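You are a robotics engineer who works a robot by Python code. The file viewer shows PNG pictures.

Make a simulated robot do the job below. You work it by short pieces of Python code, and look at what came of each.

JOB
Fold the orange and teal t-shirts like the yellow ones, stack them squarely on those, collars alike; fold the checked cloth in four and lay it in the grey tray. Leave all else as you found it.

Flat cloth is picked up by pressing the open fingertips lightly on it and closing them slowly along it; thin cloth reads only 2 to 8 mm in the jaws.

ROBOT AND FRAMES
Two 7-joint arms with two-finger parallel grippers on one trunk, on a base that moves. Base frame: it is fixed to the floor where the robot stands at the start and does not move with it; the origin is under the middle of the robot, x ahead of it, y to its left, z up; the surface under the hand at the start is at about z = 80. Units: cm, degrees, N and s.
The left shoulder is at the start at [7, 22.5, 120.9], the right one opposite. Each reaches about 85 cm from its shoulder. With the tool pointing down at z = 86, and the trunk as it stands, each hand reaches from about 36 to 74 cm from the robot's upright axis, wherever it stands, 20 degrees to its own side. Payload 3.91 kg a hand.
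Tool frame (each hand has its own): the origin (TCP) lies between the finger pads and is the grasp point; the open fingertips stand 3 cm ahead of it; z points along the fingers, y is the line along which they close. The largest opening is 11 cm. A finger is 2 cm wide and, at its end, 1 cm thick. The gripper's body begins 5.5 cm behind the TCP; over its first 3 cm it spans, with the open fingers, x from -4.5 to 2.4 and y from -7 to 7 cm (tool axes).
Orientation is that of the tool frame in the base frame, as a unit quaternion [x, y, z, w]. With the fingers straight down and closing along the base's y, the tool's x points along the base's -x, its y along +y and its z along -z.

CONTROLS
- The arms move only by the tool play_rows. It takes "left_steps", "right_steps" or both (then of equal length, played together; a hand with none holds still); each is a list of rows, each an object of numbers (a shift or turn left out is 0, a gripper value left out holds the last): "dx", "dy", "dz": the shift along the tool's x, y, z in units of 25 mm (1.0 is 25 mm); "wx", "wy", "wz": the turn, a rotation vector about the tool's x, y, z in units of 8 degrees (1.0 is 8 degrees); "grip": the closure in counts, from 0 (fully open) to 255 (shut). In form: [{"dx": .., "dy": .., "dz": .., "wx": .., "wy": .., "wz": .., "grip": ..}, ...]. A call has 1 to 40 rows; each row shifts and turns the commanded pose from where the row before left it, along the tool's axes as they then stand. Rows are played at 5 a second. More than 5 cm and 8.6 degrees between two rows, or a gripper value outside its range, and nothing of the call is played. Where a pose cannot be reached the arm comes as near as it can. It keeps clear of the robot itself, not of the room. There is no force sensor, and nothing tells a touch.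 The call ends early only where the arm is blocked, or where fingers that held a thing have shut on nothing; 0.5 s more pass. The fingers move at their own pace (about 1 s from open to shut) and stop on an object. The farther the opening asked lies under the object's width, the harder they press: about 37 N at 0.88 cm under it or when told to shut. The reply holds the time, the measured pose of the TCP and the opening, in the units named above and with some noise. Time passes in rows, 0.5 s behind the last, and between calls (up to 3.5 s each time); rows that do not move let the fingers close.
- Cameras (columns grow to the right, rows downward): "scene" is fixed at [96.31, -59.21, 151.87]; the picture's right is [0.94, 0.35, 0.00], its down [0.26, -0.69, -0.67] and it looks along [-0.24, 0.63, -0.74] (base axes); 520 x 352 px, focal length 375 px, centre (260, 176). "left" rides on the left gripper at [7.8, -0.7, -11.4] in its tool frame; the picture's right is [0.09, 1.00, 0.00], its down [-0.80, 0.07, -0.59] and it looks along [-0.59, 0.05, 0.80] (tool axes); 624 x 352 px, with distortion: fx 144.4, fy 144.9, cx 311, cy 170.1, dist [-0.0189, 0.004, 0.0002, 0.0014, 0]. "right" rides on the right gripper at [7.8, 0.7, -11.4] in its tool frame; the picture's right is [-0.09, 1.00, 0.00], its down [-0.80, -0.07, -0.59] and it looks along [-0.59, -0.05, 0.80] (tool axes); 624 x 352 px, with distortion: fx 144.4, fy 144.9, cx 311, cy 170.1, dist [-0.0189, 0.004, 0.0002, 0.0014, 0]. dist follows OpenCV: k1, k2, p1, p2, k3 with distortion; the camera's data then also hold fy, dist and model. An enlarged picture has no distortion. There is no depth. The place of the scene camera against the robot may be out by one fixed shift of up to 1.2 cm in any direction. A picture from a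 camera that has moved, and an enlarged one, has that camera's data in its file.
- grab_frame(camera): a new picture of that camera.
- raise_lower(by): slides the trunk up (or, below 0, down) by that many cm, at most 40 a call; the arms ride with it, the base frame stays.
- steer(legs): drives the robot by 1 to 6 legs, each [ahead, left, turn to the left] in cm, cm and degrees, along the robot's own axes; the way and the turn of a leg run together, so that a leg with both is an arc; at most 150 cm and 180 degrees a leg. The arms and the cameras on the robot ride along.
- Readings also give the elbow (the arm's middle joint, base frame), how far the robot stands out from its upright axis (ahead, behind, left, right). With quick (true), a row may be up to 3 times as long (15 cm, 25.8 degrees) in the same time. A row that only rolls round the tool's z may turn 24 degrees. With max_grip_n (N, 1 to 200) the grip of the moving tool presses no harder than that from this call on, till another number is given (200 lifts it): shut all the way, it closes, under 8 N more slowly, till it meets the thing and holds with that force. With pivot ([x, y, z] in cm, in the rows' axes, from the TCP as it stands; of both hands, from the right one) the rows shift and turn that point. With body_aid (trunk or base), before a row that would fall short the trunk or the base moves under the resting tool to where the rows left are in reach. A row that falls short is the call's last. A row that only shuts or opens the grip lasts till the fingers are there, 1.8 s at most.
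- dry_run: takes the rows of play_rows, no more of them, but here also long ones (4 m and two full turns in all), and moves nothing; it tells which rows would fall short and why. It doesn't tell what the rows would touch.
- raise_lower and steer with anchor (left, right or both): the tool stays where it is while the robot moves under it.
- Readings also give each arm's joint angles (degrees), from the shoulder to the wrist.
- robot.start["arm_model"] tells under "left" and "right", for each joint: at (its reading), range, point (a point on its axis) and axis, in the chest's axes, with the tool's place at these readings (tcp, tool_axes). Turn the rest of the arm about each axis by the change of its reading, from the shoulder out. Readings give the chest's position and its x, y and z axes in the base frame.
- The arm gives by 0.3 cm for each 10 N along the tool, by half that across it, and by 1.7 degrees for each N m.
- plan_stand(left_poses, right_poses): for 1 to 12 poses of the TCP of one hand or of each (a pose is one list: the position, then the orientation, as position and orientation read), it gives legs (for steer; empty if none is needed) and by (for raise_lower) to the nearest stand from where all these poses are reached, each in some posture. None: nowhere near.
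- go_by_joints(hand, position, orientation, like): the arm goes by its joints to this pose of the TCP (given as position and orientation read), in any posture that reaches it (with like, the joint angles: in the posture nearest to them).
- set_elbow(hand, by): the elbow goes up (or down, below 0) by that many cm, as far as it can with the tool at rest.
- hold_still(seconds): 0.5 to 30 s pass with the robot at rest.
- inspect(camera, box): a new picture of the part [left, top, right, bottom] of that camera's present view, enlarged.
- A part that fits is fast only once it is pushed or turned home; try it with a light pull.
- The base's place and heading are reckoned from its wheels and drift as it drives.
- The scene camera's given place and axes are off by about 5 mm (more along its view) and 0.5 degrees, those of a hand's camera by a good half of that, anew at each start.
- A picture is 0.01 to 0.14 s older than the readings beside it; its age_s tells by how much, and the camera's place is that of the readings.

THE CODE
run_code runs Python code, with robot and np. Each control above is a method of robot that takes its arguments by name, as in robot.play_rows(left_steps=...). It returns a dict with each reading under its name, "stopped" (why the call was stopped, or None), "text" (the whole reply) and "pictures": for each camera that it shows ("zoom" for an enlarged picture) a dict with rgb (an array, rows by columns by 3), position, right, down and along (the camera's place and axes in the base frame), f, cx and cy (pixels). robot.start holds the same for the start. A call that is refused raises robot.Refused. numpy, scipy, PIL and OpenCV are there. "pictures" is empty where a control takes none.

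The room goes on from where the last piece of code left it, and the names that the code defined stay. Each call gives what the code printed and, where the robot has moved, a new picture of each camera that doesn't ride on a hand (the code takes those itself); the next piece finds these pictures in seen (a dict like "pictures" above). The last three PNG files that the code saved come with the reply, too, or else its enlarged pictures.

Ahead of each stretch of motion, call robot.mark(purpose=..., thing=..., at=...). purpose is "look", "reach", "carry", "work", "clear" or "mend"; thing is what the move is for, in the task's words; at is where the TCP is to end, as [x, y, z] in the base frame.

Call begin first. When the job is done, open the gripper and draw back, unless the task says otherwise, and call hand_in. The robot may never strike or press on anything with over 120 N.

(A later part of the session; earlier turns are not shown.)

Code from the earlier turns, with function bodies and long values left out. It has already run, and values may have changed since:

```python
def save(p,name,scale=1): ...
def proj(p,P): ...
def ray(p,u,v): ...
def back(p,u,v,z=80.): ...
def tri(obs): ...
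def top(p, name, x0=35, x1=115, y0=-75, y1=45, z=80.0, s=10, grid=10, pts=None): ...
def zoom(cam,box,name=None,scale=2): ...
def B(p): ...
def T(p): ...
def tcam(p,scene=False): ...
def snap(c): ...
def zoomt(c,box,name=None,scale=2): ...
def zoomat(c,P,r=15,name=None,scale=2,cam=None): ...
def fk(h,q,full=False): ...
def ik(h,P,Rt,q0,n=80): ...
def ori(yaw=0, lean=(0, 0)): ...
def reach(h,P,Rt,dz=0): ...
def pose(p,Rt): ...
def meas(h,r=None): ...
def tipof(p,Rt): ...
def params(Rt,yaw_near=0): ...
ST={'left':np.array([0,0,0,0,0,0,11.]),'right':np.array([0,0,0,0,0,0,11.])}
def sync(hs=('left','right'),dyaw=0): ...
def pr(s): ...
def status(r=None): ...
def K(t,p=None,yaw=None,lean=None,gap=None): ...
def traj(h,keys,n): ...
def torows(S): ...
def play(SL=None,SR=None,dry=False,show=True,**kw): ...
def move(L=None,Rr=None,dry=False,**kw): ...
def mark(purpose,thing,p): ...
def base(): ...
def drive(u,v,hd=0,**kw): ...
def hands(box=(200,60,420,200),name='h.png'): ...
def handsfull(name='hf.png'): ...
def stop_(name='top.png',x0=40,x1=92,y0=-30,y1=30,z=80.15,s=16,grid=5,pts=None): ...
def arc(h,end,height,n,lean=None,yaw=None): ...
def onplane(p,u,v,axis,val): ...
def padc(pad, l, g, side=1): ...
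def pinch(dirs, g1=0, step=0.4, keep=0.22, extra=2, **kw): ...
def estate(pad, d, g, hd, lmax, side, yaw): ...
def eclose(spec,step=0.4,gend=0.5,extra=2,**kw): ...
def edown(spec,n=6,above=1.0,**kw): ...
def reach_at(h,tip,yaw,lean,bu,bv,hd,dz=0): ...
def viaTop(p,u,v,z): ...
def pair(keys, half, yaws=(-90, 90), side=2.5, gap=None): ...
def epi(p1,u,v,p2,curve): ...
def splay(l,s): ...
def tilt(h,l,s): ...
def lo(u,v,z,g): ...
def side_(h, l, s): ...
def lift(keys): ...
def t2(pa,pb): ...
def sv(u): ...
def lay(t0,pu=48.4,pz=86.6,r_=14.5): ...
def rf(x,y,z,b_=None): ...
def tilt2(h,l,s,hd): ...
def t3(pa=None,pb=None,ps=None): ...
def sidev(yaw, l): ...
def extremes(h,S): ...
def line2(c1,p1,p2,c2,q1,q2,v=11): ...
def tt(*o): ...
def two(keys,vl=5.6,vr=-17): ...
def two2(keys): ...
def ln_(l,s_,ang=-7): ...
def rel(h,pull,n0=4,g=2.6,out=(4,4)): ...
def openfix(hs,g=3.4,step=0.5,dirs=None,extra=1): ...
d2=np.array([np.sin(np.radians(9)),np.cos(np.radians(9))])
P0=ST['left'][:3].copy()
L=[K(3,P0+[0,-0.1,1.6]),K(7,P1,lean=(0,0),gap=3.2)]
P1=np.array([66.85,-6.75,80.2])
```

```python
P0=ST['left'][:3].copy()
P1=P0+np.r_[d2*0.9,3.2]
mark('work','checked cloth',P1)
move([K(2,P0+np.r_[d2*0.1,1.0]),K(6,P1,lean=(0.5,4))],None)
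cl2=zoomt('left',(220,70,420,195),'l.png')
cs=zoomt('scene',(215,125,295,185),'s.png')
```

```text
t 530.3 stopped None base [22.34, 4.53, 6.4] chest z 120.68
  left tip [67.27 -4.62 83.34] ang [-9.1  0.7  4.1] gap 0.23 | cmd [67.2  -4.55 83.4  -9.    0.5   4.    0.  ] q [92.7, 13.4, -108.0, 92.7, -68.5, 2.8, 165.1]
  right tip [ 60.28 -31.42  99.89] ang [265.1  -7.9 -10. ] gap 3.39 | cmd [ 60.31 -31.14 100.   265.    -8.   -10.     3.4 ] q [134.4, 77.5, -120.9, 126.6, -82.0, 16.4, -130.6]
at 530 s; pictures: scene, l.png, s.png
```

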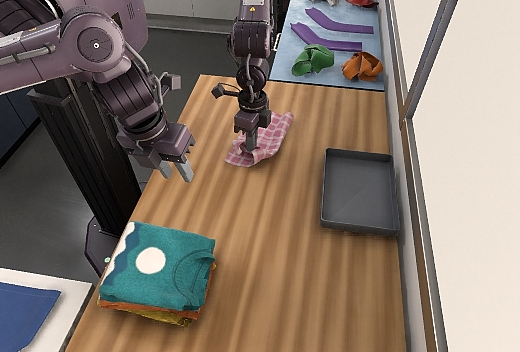

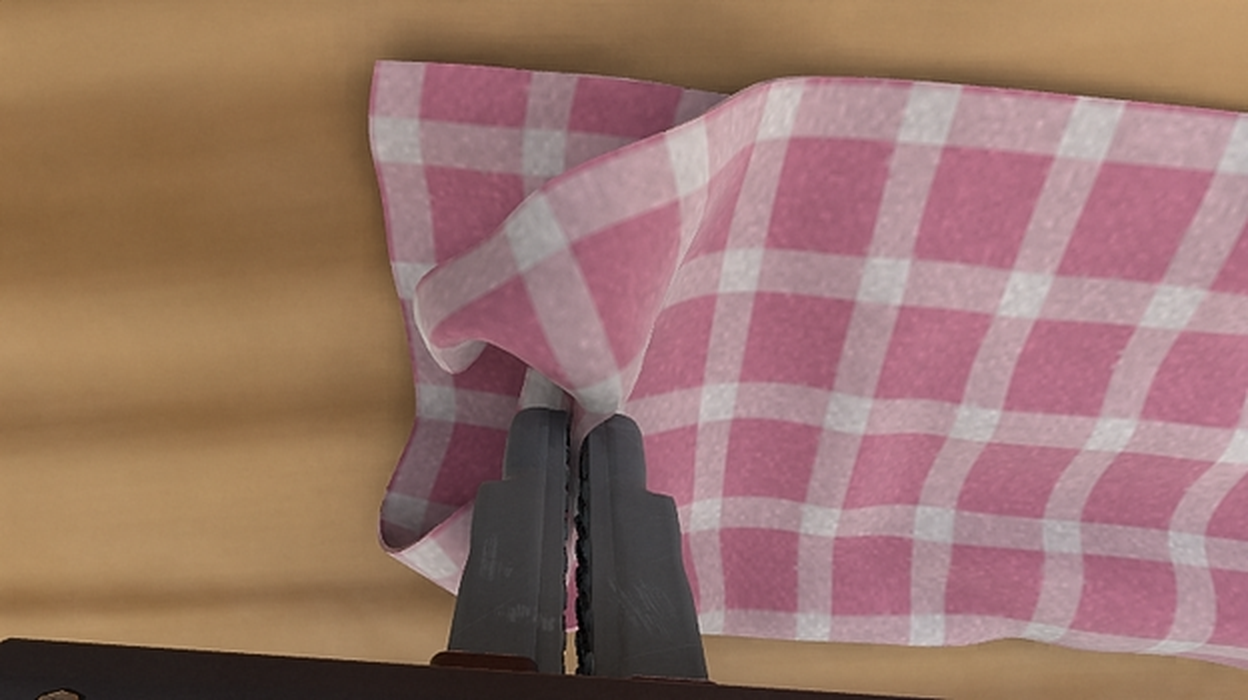

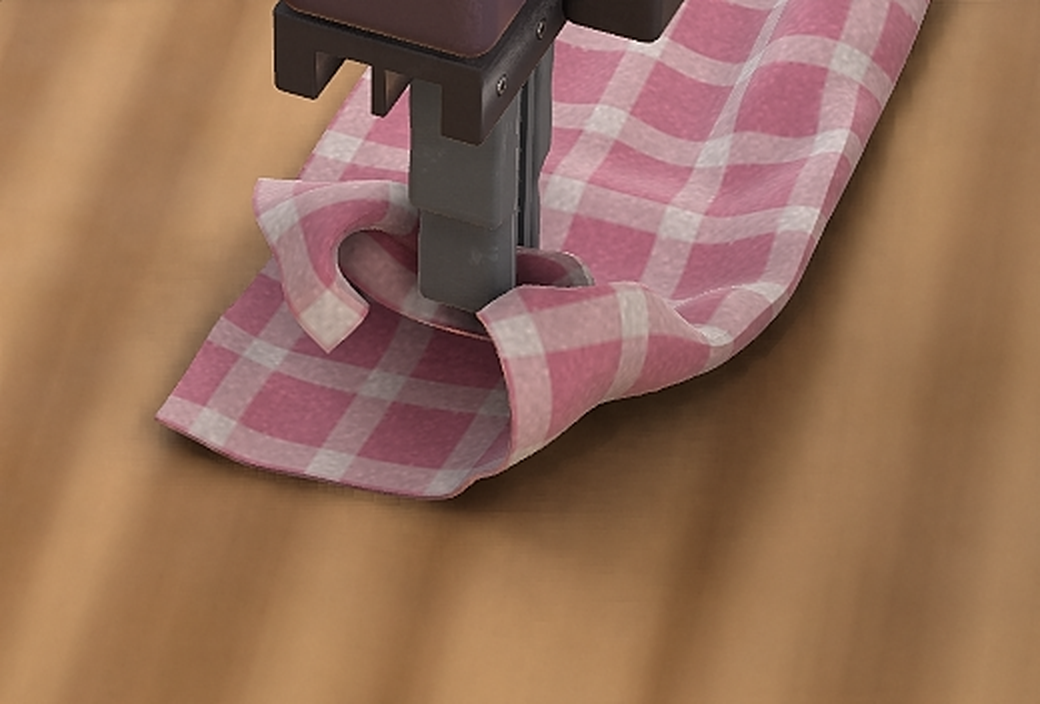

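```python
Pd=np.array([66.7,-5.75,80.38])
mark('mend','checked cloth',Pd)
move([K(4,Pd+[0,0,0.9],lean=(0,0)),K(7,Pd)],None)
cl2=zoomt('left',(220,70,420,195),'l0.png')
o=openfix(['left'],4.6,step=0.45,dirs={'left':-d2})
play(o['left'],None)
cl2=zoomt('left',(220,70,420,195),'l.png')
cs=zoomt('scene',(205,105,305,190),'s.png')
```

```text
t 532.3 stopped None base [22.34, 4.53, 6.4] chest z 120.66
  left tip [66.73 -5.82 80.31] ang [-9.1  0.2 -0.2] gap 0.23 | cmd [66.7  -5.75 80.38 -9.    0.    0.    0.  ] q [90.7, 6.1, -111.6, 86.7, -68.6, 1.9, 166.7]
  right tip [ 60.27 -31.43  99.88] ang [265.1  -7.9 -10. ] gap 3.39 | cmd [ 60.31 -31.14 100.   265.    -8.   -10.     3.4 ] q [134.4, 77.4, -120.9, 126.6, -82.0, 16.4, -130.5]
t 535.2 stopped None base [22.34, 4.53, 6.4] chest z 120.67
  left tip [66.41 -7.91 80.28] ang [-9.3  0.1  0.1] gap 4.56 | cmd [66.37 -7.85 80.38 -9.    0.    0.    4.6 ] q [89.9, 2.7, -110.8, 83.8, -69.1, 2.0, 167.2]
  right tip [ 60.27 -31.42  99.89] ang [265.1  -7.9 -10. ] gap 3.39 | cmd [ 60.31 -31.14 100.   265.    -8.   -10.     3.4 ] q [134.4, 77.4, -120.9, 126.6, -82.0, 16.4, -130.5]
at 535 s; pictures: scene, l0.png, l.png, s.png
```

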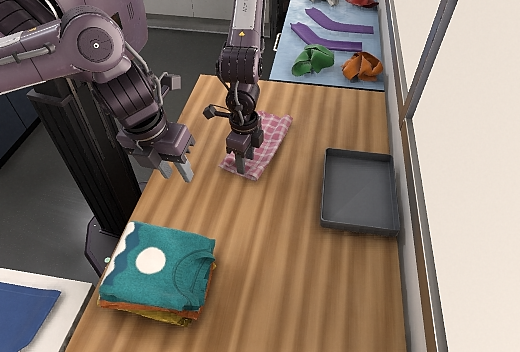

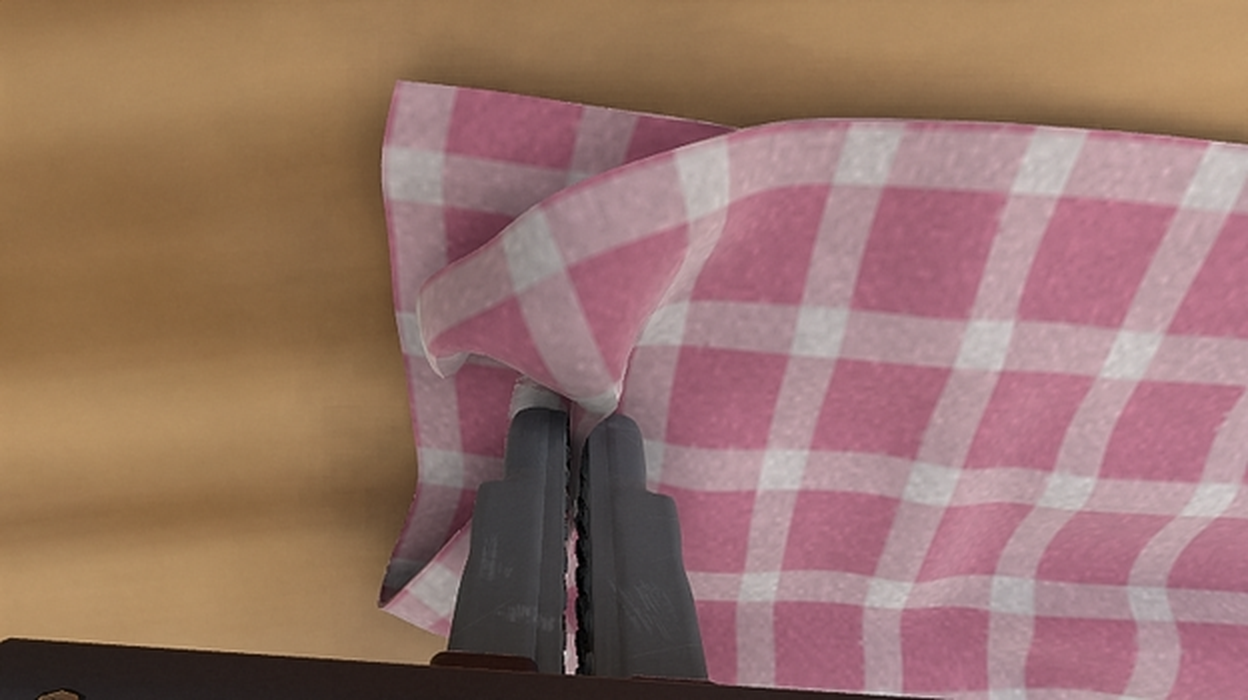

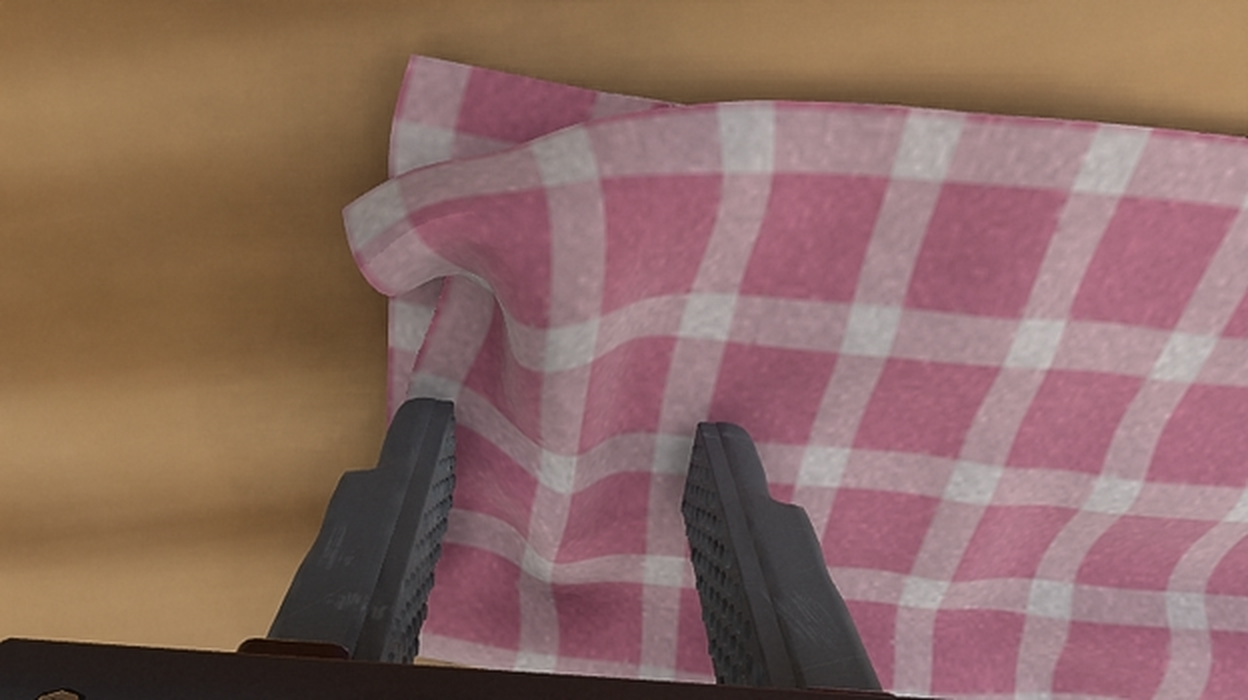

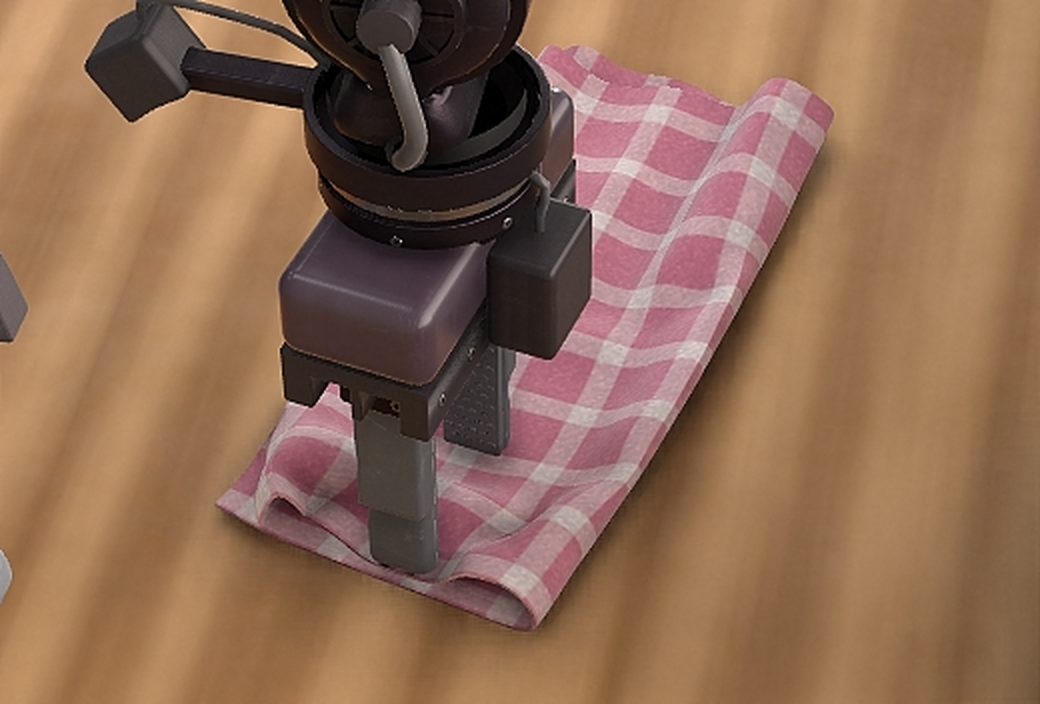

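```python
a=snap('left'); top(a,'tl.png',38,90,-18,42,z=80.0,s=16,grid=5)
stop_('top.png',38,90,-18,42,z=80.0,s=16)
for bs in [(22.8,0.1,-4.8),(20,8,0),(20,8,10)]:
  print(bs)
  for yaw in (0,-20,-180):
    for tip,lv in [((57,31,80.5),65),((57,29,86),45),((57,20,91),5),((57,12,86),-30),((57,9,82),-45),((57,9,82),-55)]:
        print('  ',yaw,tip,lv,reach_at('left',tip,yaw,(0,lv),*bs))
```

```text
(22.8, 0.1, -4.8)
   0 (57, 31, 80.5) 65 (array([  59.,   87., -108.,   89.,  -28.,   64.,  104.]), np.float64(0.01))
   0 (57, 29, 86) 45 (array([ 104.,  102., -126.,  111.,  -60.,   33.,  105.]), np.float64(0.0))
   0 (57, 20, 91) 5 (array([ 117.,   69., -121.,  138.,  -75.,    4.,  161.]), np.float64(0.0))
   0 (57, 12, 86) -30 (array([ 105.,   10., -125.,  105.,  -82.,   18.,  170.]), np.float64(6.57))
   0 (57, 9, 82) -45 (array([  99.,  -21., -142.,   82.,  -82.,   34.,  170.]), np.float64(6.46))
   0 (57, 9, 82) -55 (array([  99.,  -21., -143.,   82.,  -82.,   34.,  170.]), np.float64(7.45))
   -20 (57, 31, 80.5) 65 (array([  67.,   87., -117.,   89.,  -27.,   64.,   85.]), np.float64(0.01))
   -20 (57, 29, 86) 45 (array([ 108.,  103., -129.,  111.,  -61.,   33.,   84.]), np.float64(0.0))
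   -20 (57, 20, 91) 5 (array([ 117.,   69., -122.,  138.,  -74.,    4.,  141.]), np.float64(0.02))
   -20 (57, 12, 86) -30 (array([ 106.,    6., -125.,  112.,  -82.,   14.,  170.]), np.float64(1.54))
   -20 (57, 9, 82) -45 (array([ 101.,  -21., -138.,   91.,  -82.,   27.,  170.]), np.float64(1.28))
   -20 (57, 9, 82) -55 (array([ 100.,  -21., -139.,   91.,  -82.,   28.,  170.]), np.float64(3.6))
   -180 (57, 31, 80.5) 65 (array([  93.,   87., -145.,   89.,  -21.,   64.,  -71.]), np.float64(0.01))
   -180 (57, 29, 86) 45 (array([ 123.,  106., -140.,  110.,  -68.,   30.,  -78.]), np.float64(0.01))
   -180 (57, 20, 91) 5 (array([ 126.,   67., -131.,  138.,  -70.,    5.,  -18.]), np.float64(0.0))
   -180 (57, 12, 86) -30 (array([ 107.,    5., -125.,  114.,  -82.,   12.,   16.]), np.float64(0.01))
   -180 (57, 9, 82) -45 (array([ 101.,  -21., -137.,   93.,  -82.,   25.,   15.]), np.float64(0.15))
   -180 (57, 9, 82) -55 (array([ 100.,  -21., -139.,   93.,  -82.,   27.,   14.]), np.float64(3.41))
(20, 8, 0)
   0 (57, 31, 80.5) 65 (array([ 46.,  76., -87.,  93., -33.,  52., 110.]), np.float64(0.01))
   0 (57, 29, 86) 45 (array([  86.,   83., -112.,  115.,  -44.,   28.,  123.]), np.float64(0.0))
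   0 (57, 20, 91) 5 (array([ 97.,  45., -99., 125., -79.,   3., 170.]), np.float64(0.03))
   0 (57, 12, 86) -30 (array([ 106.,  -19., -129.,   81.,  -82.,   31.,  170.]), np.float64(4.41))
   0 (57, 9, 82) -45 (array([  98.,  -21., -130.,   76.,  -82.,   24.,  170.]), np.float64(6.83))
Traceback (most recent call last):
  File "code209", line 8, in <module>
    print('  ',yaw,tip,lv,reach_at('left',tip,yaw,(0,lv),*bs))
                          ~~~~~~~~^^^^^^^^^^^^^^^^^^^^^^^^^^^
  File "code42", line 6, in reach_at
    q,e=reach(h,Rz@(P-[bu,bv,0]),Rz@Rt,dz); return np.round(q),round(e,2)
                                                   ~~~~~~~~^^^
TypeError: loop of ufunc does not support argument 0 of type NoneType which has no callable rint method
at 535 s; pictures: tl.png, top.png
```

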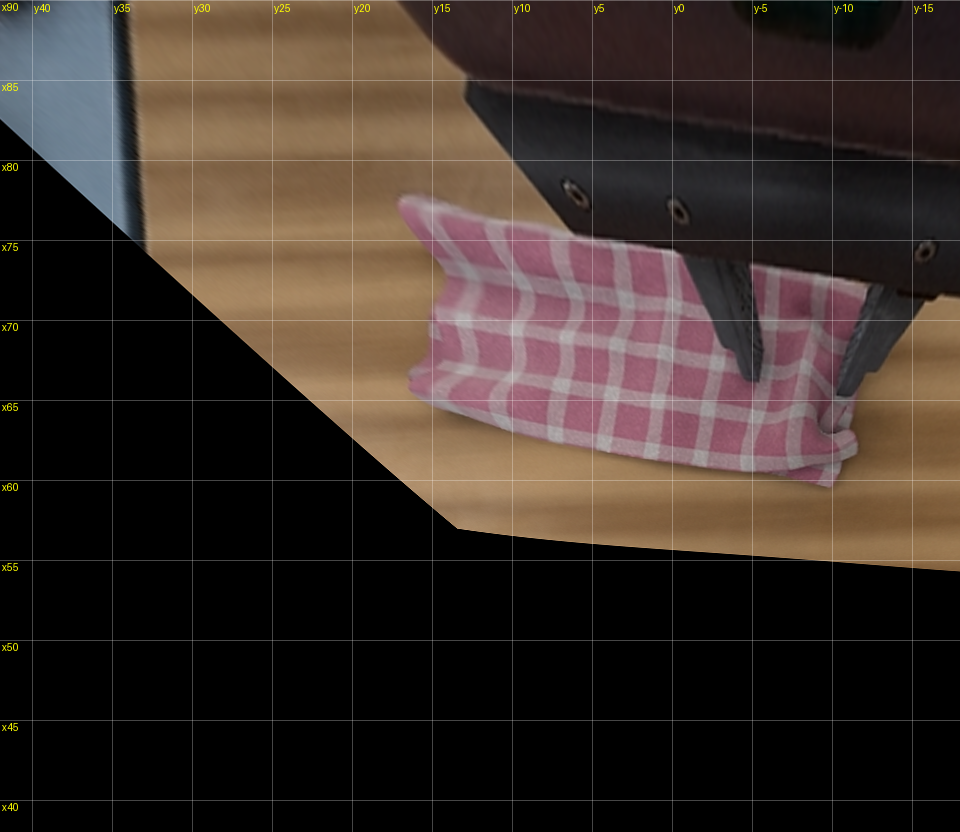

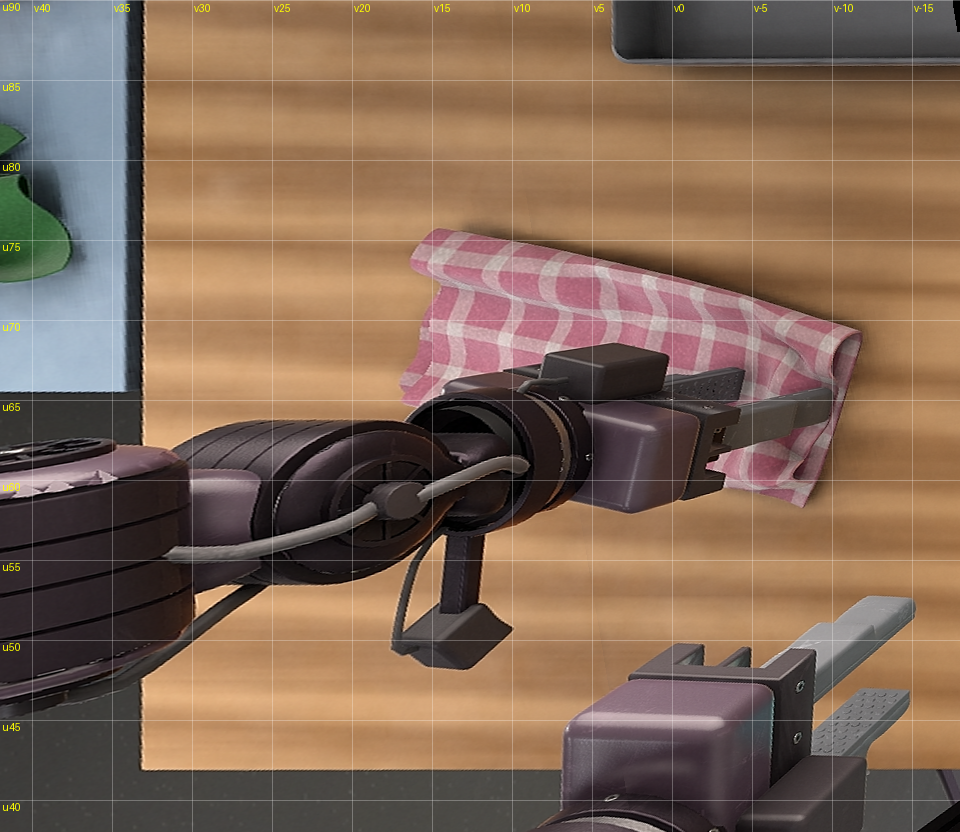

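```python
P0=ST['left'][:3].copy()
PL=np.array([69.6,9.5,85.0]); PR=np.array([66.0,-8.0,85.0])
L=[K(2,P0+[0,0,1.2],yaw=-9,gap=4.6),K(5,P0+[0.3,1.5,5.0],yaw=-18),K(11,(68.5,5,87)),K(17,PL,yaw=-100,lean=(0.5,3),gap=6.5)]
Rr=[K(4,ST['right'][:3]),K(13,(64,-15,92)),K(20,PR,yaw=261,lean=(-0.5,-4),gap=4.5)]
r=move(L,Rr,dry=True)
if 'every row' in r['text']:
    mark('reach','checked cloth',PL)
    move(L,Rr)
    a,b=hands((200,40,420,200),'h.png')
    top(snap('left'),'tl.png',55,82,-4,22,z=80.4,s=28,grid=5)
    top(snap('right'),'tr.png',52,79,-16,10,z=80.4,s=28,grid=5)
```

```text
left rows 20 max step 2.41 max turn 6.84
right rows 20 max step 2.76 max turn 0.52
every row is in reach
t 540.1 stopped None base [22.34, 4.53, 6.4] chest z 120.7
  left tip [69.62  9.52 84.9 ] ang [-100.     0.6    3.2] gap 6.55 | cmd [  69.6    9.5   85.  -100.     0.5    3.     6.5] q [108.1, 32.1, -125.6, 105.8, -58.3, 9.1, 66.3]
  right tip [66.09 -8.17 85.  ] ang [261.2  -0.5  -4.3] gap 4.29 | cmd [ 66.   -8.   85.  261.   -0.5  -4.    4.5] q [104.1, 20.6, -118.9, 104.3, -59.5, 7.2, -93.5]
at 540 s; pictures: scene, h.png, tl.png, tr.png
```

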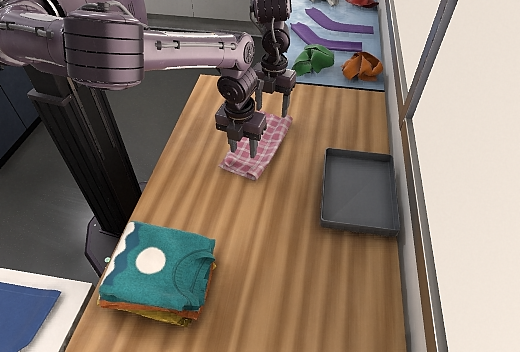

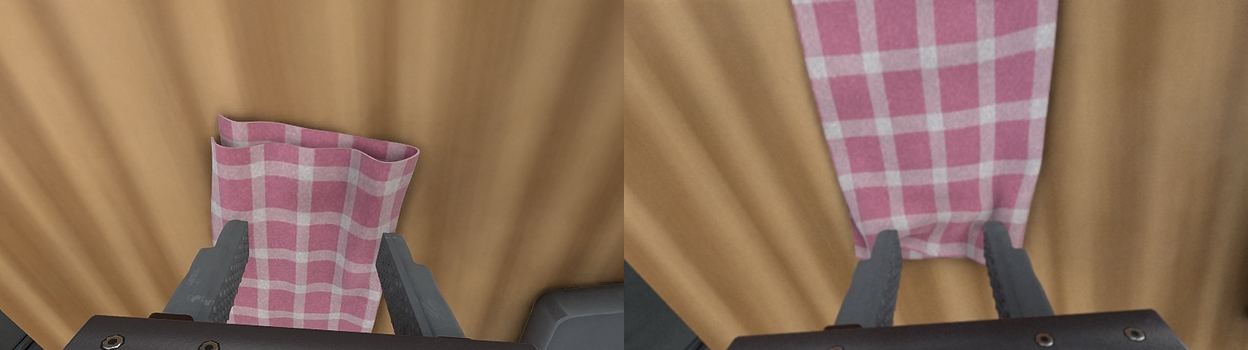

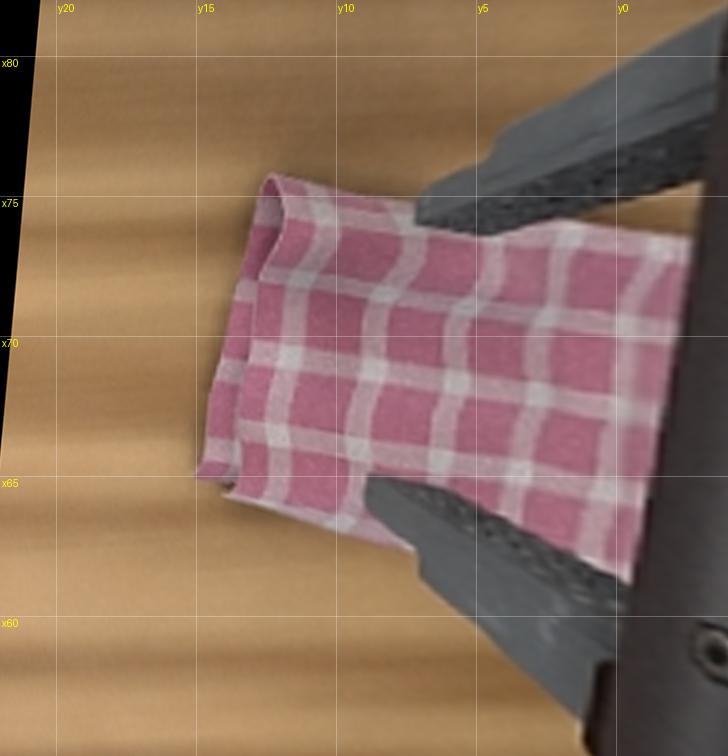

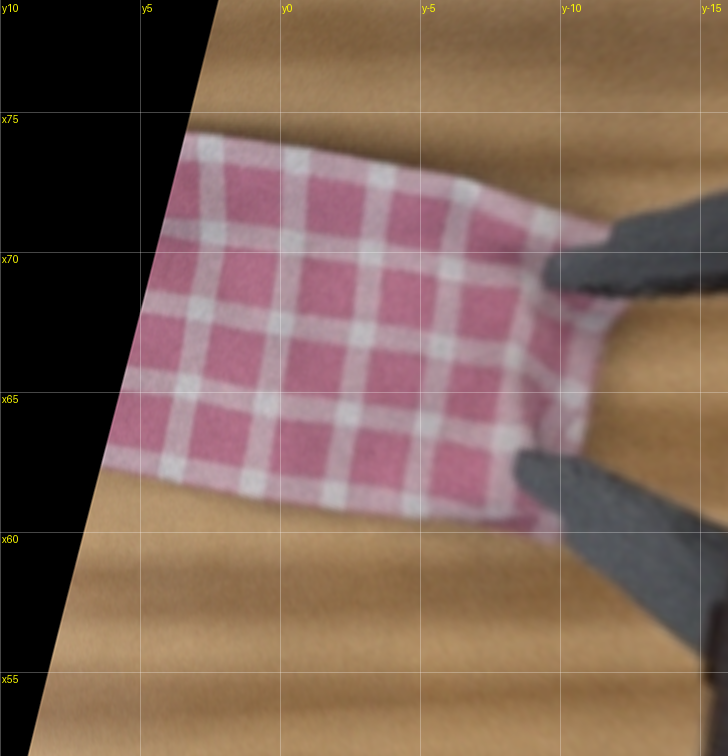

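```python
PL=np.array([69.8,8.7,80.2]); PR=np.array([66.2,-8.2,80.18])
mark('reach','checked cloth',PL)
move([K(4,PL+[0,0,2.2],gap=7.2,yaw=-99,lean=(0.3,2.5)),K(9,PL)],[K(4,PR+[0,0,2.2],gap=4.6,lean=(-0.5,-3.5)),K(9,PR)])
a,b=hands((200,40,420,200),'h.png')
cs=zoomt('scene',(205,105,305,190),'s.png')
```

```text
t 542.1 stopped None base [22.34, 4.53, 6.4] chest z 120.72
  left tip [69.8   8.63 80.23] ang [-99.    0.5   2.6] gap 7.1 | cmd [ 69.8   8.7  80.2 -99.    0.3   2.5   7.2] q [102.3, 27.7, -127.9, 100.8, -54.1, 5.8, 67.1]
  right tip [66.3  -8.43 80.37] ang [261.2  -0.6  -3.6] gap 4.56 | cmd [ 66.2   -8.2   80.18 261.    -0.5   -3.5    4.6 ] q [98.7, 18.4, -121.9, 99.9, -56.2, 3.6, -95.8]
at 542 s; pictures: scene, h.png, s.png
```

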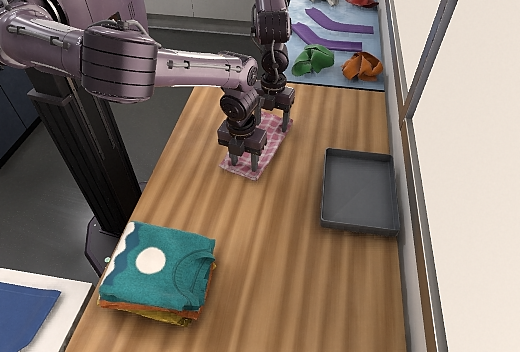

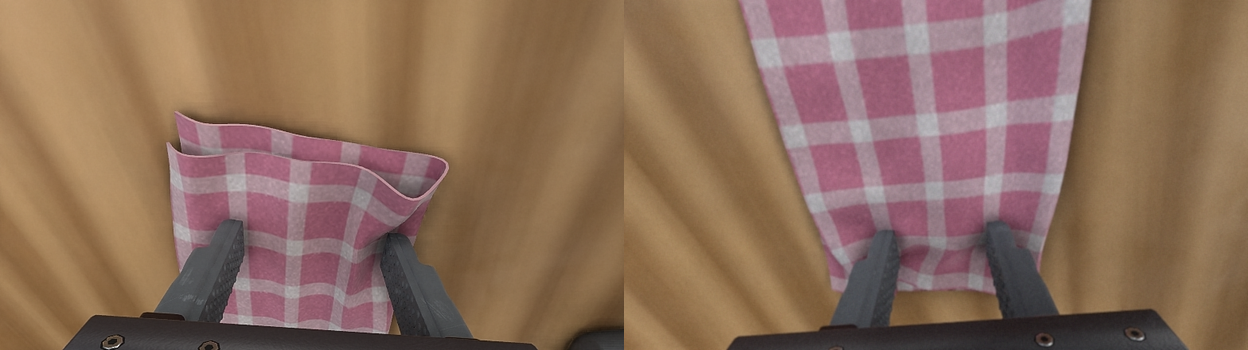

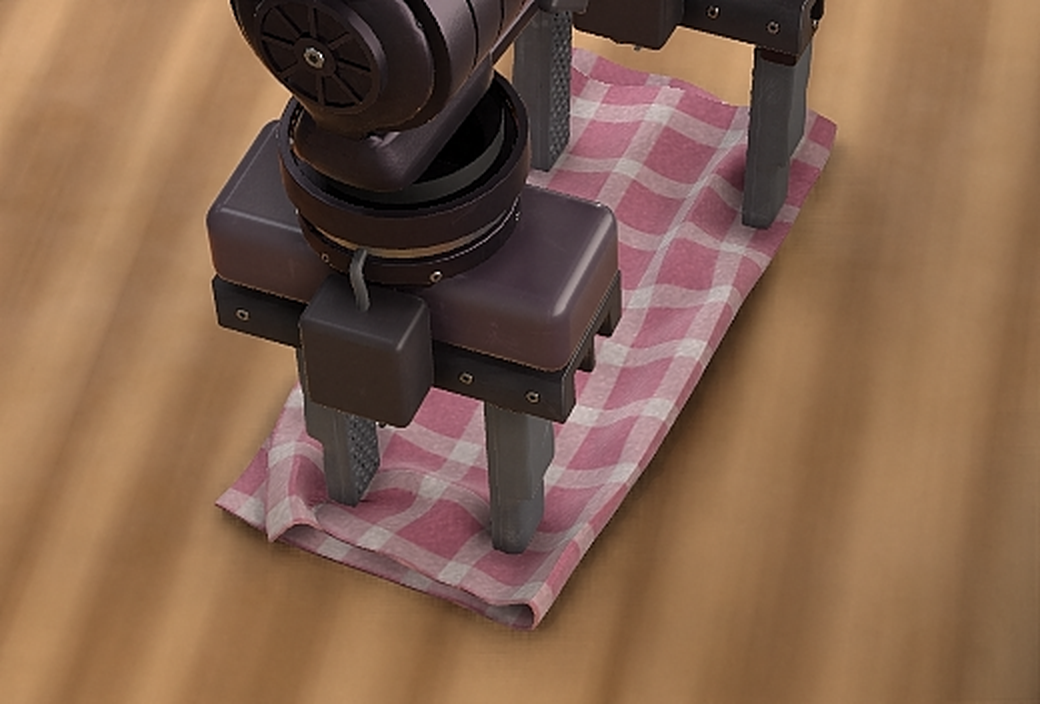

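```python
def slide(ref0,ref1,dang,n,hs=('left','right'),s0=0,s1=1,st0=None):
    t=np.linspace(0,1,n+1); t=t*t*(3-2*t)*0.6+0.4*t; t=s0+(s1-s0)*t; out={}
    for h in hs:
        st=(st0 or ST)[h]; S=np.tile(st,(n+1,1))
        for i,x in enumerate(t):
            a=np.radians(dang*x); Rm=np.array([[np.cos(a),-np.sin(a)],[np.sin(a),np.cos(a)]])
            S[i,:2]=np.array(ref0)+(np.array(ref1)-ref0)*x+Rm@(st[:2]-ref0); S[i,3]=st[3]+dang*x; S[i,4:6]=Rm@st[4:6]
        out[h]=S
    return out
ref0=np.array([69.8,13.9])
for tgt in [(56,35.2)]:
    o=slide(ref0,tgt,7,20); print(o['left'][-1].round(1),o['right'][-1].round(1)); r=play(o['left'],o['right'],dry=True)
bp,bh=base()
for tip,lv in [((56,33,80.5),60),((56,30,86),45),((55.5,22,91),5),((55,15,86),-30),((55,12.5,82),-40),((55,12.5,82),-50)]:
    try: print(tip,lv,reach_at('left',tip,-182,(0,lv),bp[0],bp[1],bh))
    except Exception as ex: print(tip,lv,'none')
```

```text
[ 56.6  30.   80.2 -92.   -0.    2.5   7.2] [ 55.1  12.8  80.2 268.   -0.1  -3.5   4.6]
left rows 20 max step 1.63 max turn 0.45
right rows 20 max step 1.54 max turn 0.45
every row is in reach
(56, 33, 80.5) 60 (array([  99.,   91., -145.,   90.,  -37.,   60.,  -84.]), np.float64(0.03))
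(56, 30, 86) 45 (array([ 124.,  109., -139.,  109.,  -72.,   29.,  -83.]), np.float64(0.02))
(55.5, 22, 91) 5 (array([ 129.,   74., -134.,  141.,  -74.,    4.,  -24.]), np.float64(0.01))
(55, 15, 86) -30 (array([ 107.,    9., -125.,  122.,  -82.,    9.,   17.]), np.float64(0.01))
(55, 12.5, 82) -40 (array([ 100.,   -9., -132.,  106.,  -82.,   15.,   18.]), np.float64(0.01))
(55, 12.5, 82) -50 (array([ 100.,  -21., -139.,   98.,  -82.,   25.,   17.]), np.float64(0.31))
at 542 s; pictures: scene
```

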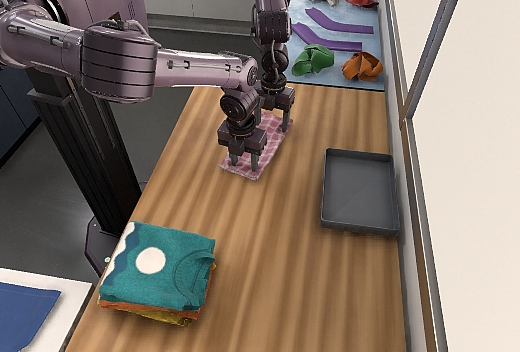

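```python
st0={h:ST[h].copy() for h in ST}
tgt=(56,35.2)
o=slide(ref0,tgt,7,20,s1=0.9,st0=st0)
mark('work','checked cloth',o['left'][-1,:3])
play(o['left'],o['right'])
a,b=hands((180,20,440,200),'h.png')
top(snap('left'),'tl.png',44,72,18,40,z=80.0,s=28,grid=5)
stop_('top.png',40,72,2,40,z=80.0,s=24)
```

```text
t 546.7 stopped None base [22.34, 4.53, 6.4] chest z 120.68
  left tip [57.88 27.9  80.22] ang [-93.    0.3   2.7] gap 7.06 | cmd [ 57.95  27.9   80.2  -92.7    0.02   2.52   7.2 ] q [95.5, 79.4, -120.9, 125.7, -66.3, -11.9, 44.9]
  right tip [56.35 10.53 80.35] ang [267.4   0.2  -3.4] gap 4.56 | cmd [ 56.23  10.71  80.18 267.3   -0.11  -3.53   4.6 ] q [92.6, -11.8, -112.9, 92.0, -63.1, 1.2, -78.6]
at 547 s; pictures: scene, h.png, tl.png, top.png
```

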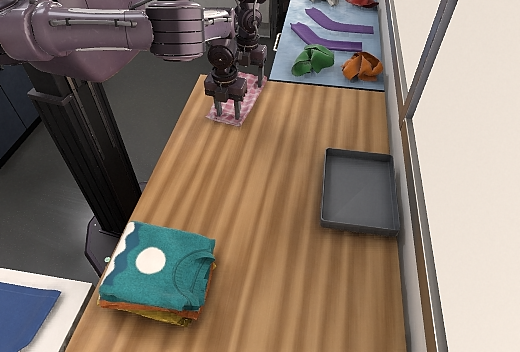

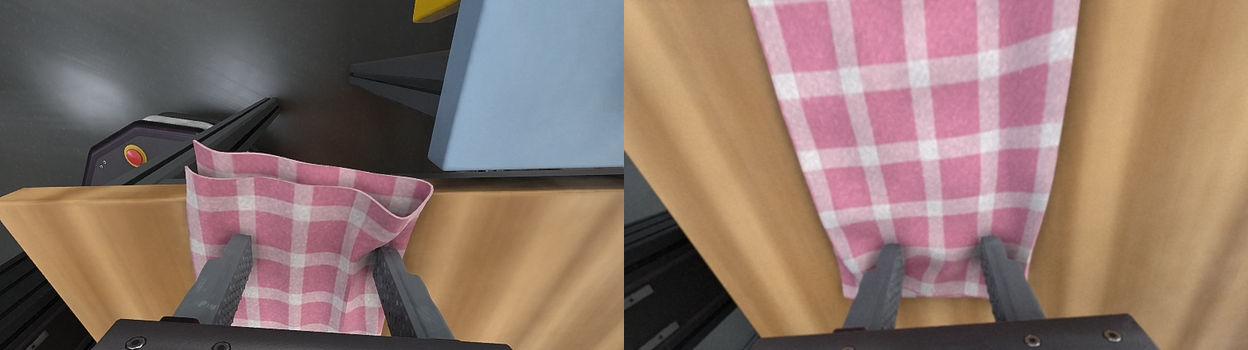

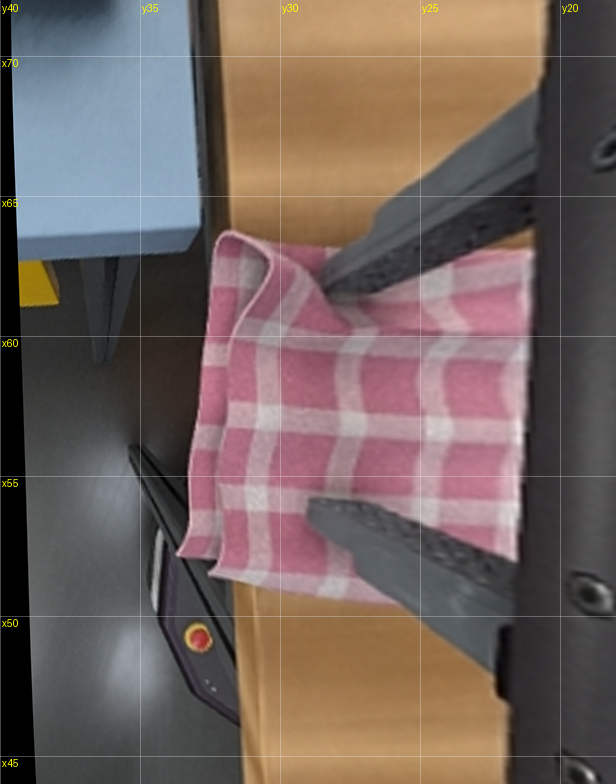

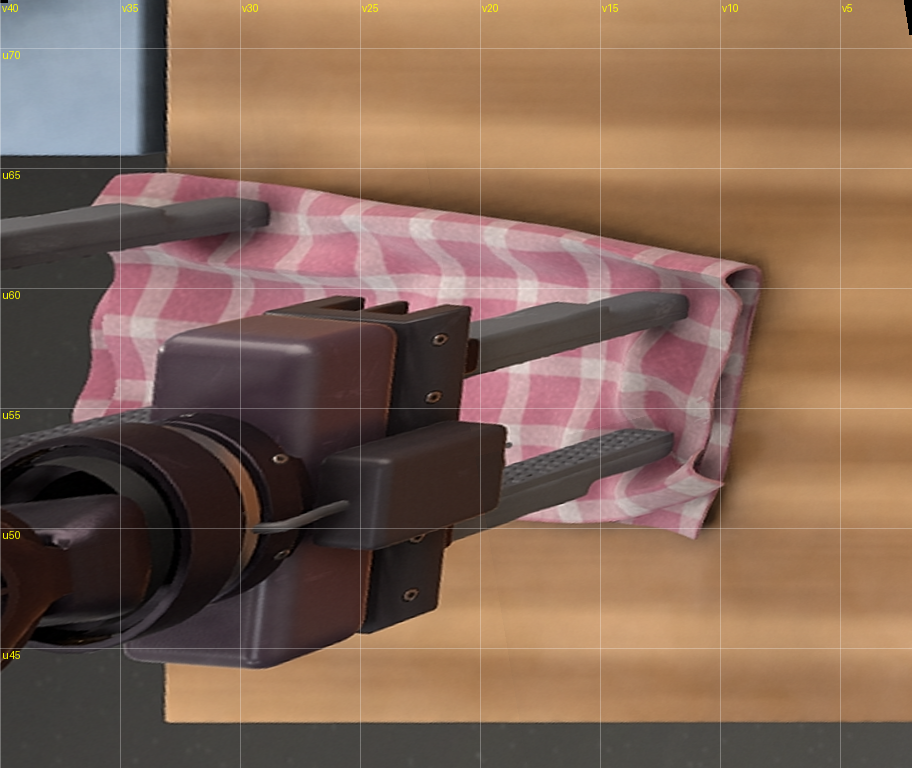

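```python
o=slide(np.array([57.3,33.0]),(55.2,34.7),1.5,5)
r=play(o['left'],o['right'],dry=True)
if 'every row' in r['text']:
    mark('work','checked cloth',o['left'][-1,:3])
    play(o['left'],o['right'])
    cl=zoomt('left',(170,20,430,170),'l.png')
    top(snap('left'),'tl.png',42,72,18,42,z=80.0,s=28,grid=5)
```

```text
left rows 5 max step 0.67 max turn 0.39
right rows 5 max step 0.58 max turn 0.39
every row is in reach
t 548.0 stopped None base [22.34, 4.53, 6.4] chest z 120.69
  left tip [55.92 29.58 80.21] ang [-91.4  -0.    2.6] gap 7.06 | cmd [ 55.98  29.62  80.2  -91.2   -0.04   2.52   7.2 ] q [95.1, 85.7, -121.0, 128.3, -66.9, -13.7, 42.5]
  right tip [54.84 12.26 80.37] ang [268.6   0.   -3.7] gap 4.56 | cmd [ 54.71  12.39  80.18 268.8   -0.02  -3.54   4.6 ] q [92.1, -14.8, -112.4, 91.3, -63.5, 0.6, -77.5]
at 548 s; pictures: scene, l.png, tl.png
```

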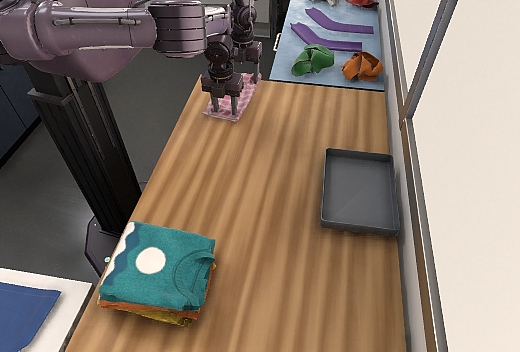

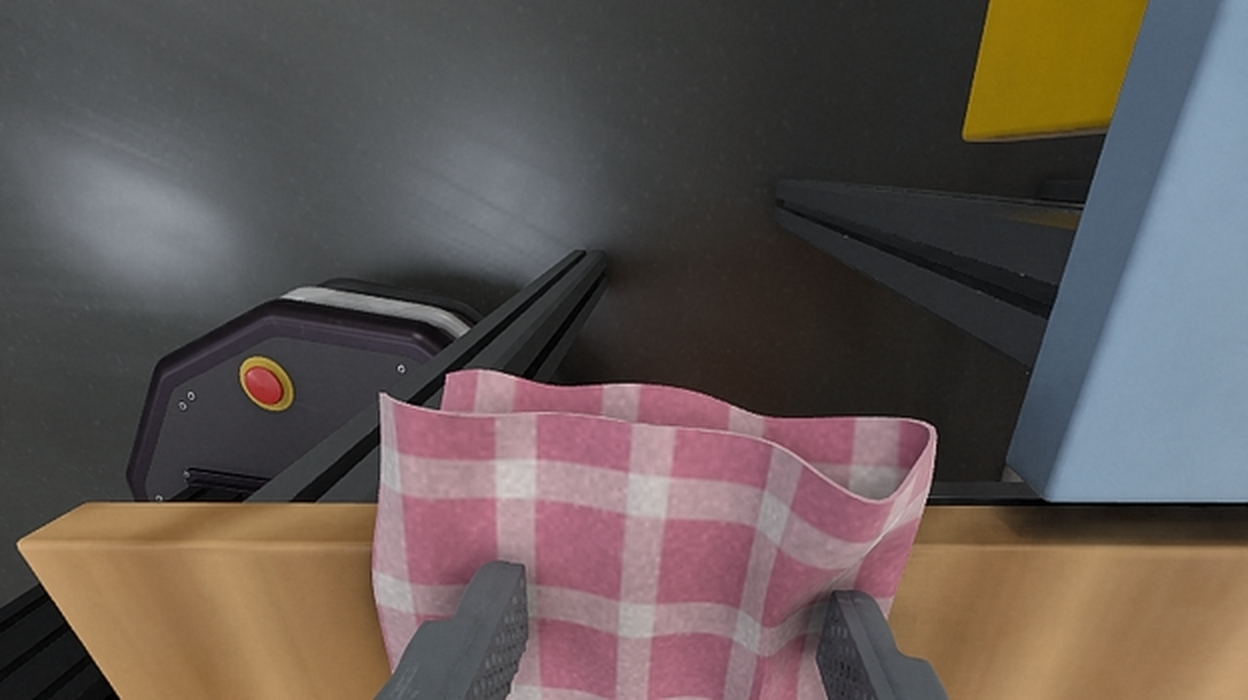

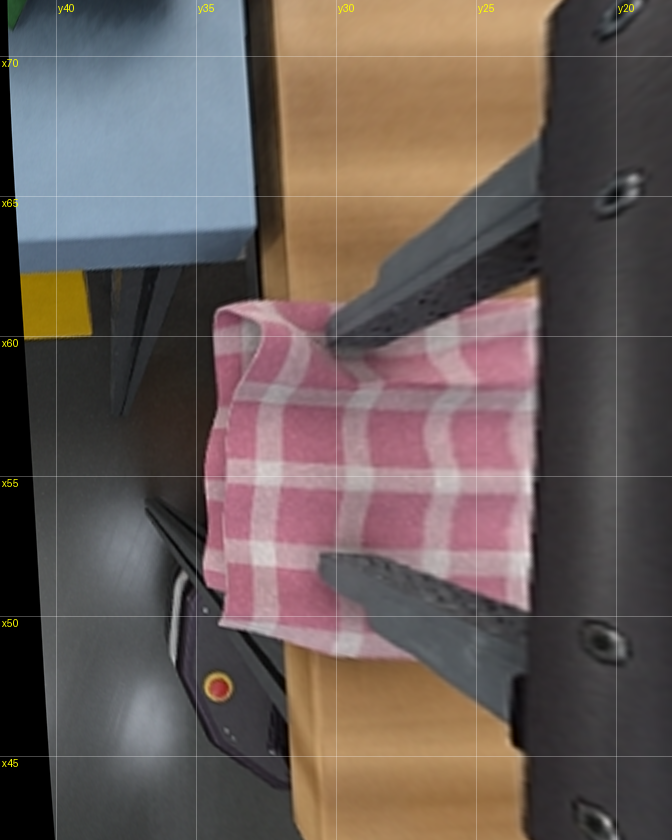

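```python
print(back(cl,50,272.5,80.0),back(cl,480,272.5,80.0), back(cl,327,212,80.6),back(cl,311,193,80.2))
P0=ST['left'][:3].copy(); Q0=ST['right'][:3].copy()
park=np.array(rf(40,-28,100))
L=[K(2,P0+[0,0,1.2],yaw=ST['left'][3],lean=ST['left'][4:6],gap=7.2),K(5,P0+[0,0.3,5.0],yaw=-100,lean=(0,6)),K(13,(55.3,35.5,87),yaw=-146,lean=(0,33)),K(19,(55.0,38,83.5),yaw=-179,lean=(-1,56),gap=6.5),K(23,(55.0,37,80.2),lean=(-1,60))]
Rr=[K(2,Q0+[0,0,1.2],lean=ST['right'][4:6]),K(5,Q0+[0,-0.5,5.5]),K(13,(57,-8,95)),K(23,park,yaw=265,lean=(-8,-10))]
r=move(L,Rr,dry=True)
S=traj('left',L,23)
print([extremes('left',S[i:i+1]) for i in range(0,24,2)])
if 'every row' in r['text']:
    mark('reach','checked cloth',(55,31.7,80.75))
    move(L,Rr)
    cl=zoomt('left',(200,70,420,200),'l.png')
    cs=zoomt('scene',(190,55,290,135),'s.png')
```

```text
[42.47434743 30.3903086  80.        ] [62.410447  31.6606956 80.       ] [55.23504331 34.08221289 80.6       ] [54.57150095 34.64196128 80.2       ]
left rows 23 max step 1.56 max turn 6.74
right rows 23 max step 3.42 max turn 0.51
every row is in reach
[(np.float64(63.0), np.float64(88.6)), (np.float64(63.0), np.float64(89.8)), (np.float64(63.2), np.float64(92.4)), (np.float64(63.3), np.float64(93.3)), (np.float64(63.1), np.float64(93.0)), (np.float64(64.1), np.float64(92.1)), (np.float64(65.0), np.float64(90.9)), (np.float64(65.5), np.float64(89.3)), (np.float64(65.6), np.float64(86.6)), (np.float64(65.4), np.float64(83.8)), (np.float64(65.1), np.float64(81.4)), (np.float64(65.1), np.float64(79.0))]
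t 553.0 stopped None base [22.34, 4.53, 6.4] chest z 120.79
  left tip [54.91 36.96 80.12] ang [-179.3   -0.8   60. ] gap 6.47 | cmd [  55.    37.    80.2 -179.    -1.    60.     6.5] q [83.7, 91.5, -131.1, 84.3, -42.1, 64.3, -89.3]
  right tip [ 60.33 -31.35  99.98] ang [264.8  -8.2 -10.1] gap 4.56 | cmd [ 60.31 -31.14 100.   265.    -8.   -10.     4.6 ] q [128.9, 78.4, -115.2, 126.1, -83.0, 15.5, -131.0]
at 553 s; pictures: scene, l.png, s.png
```

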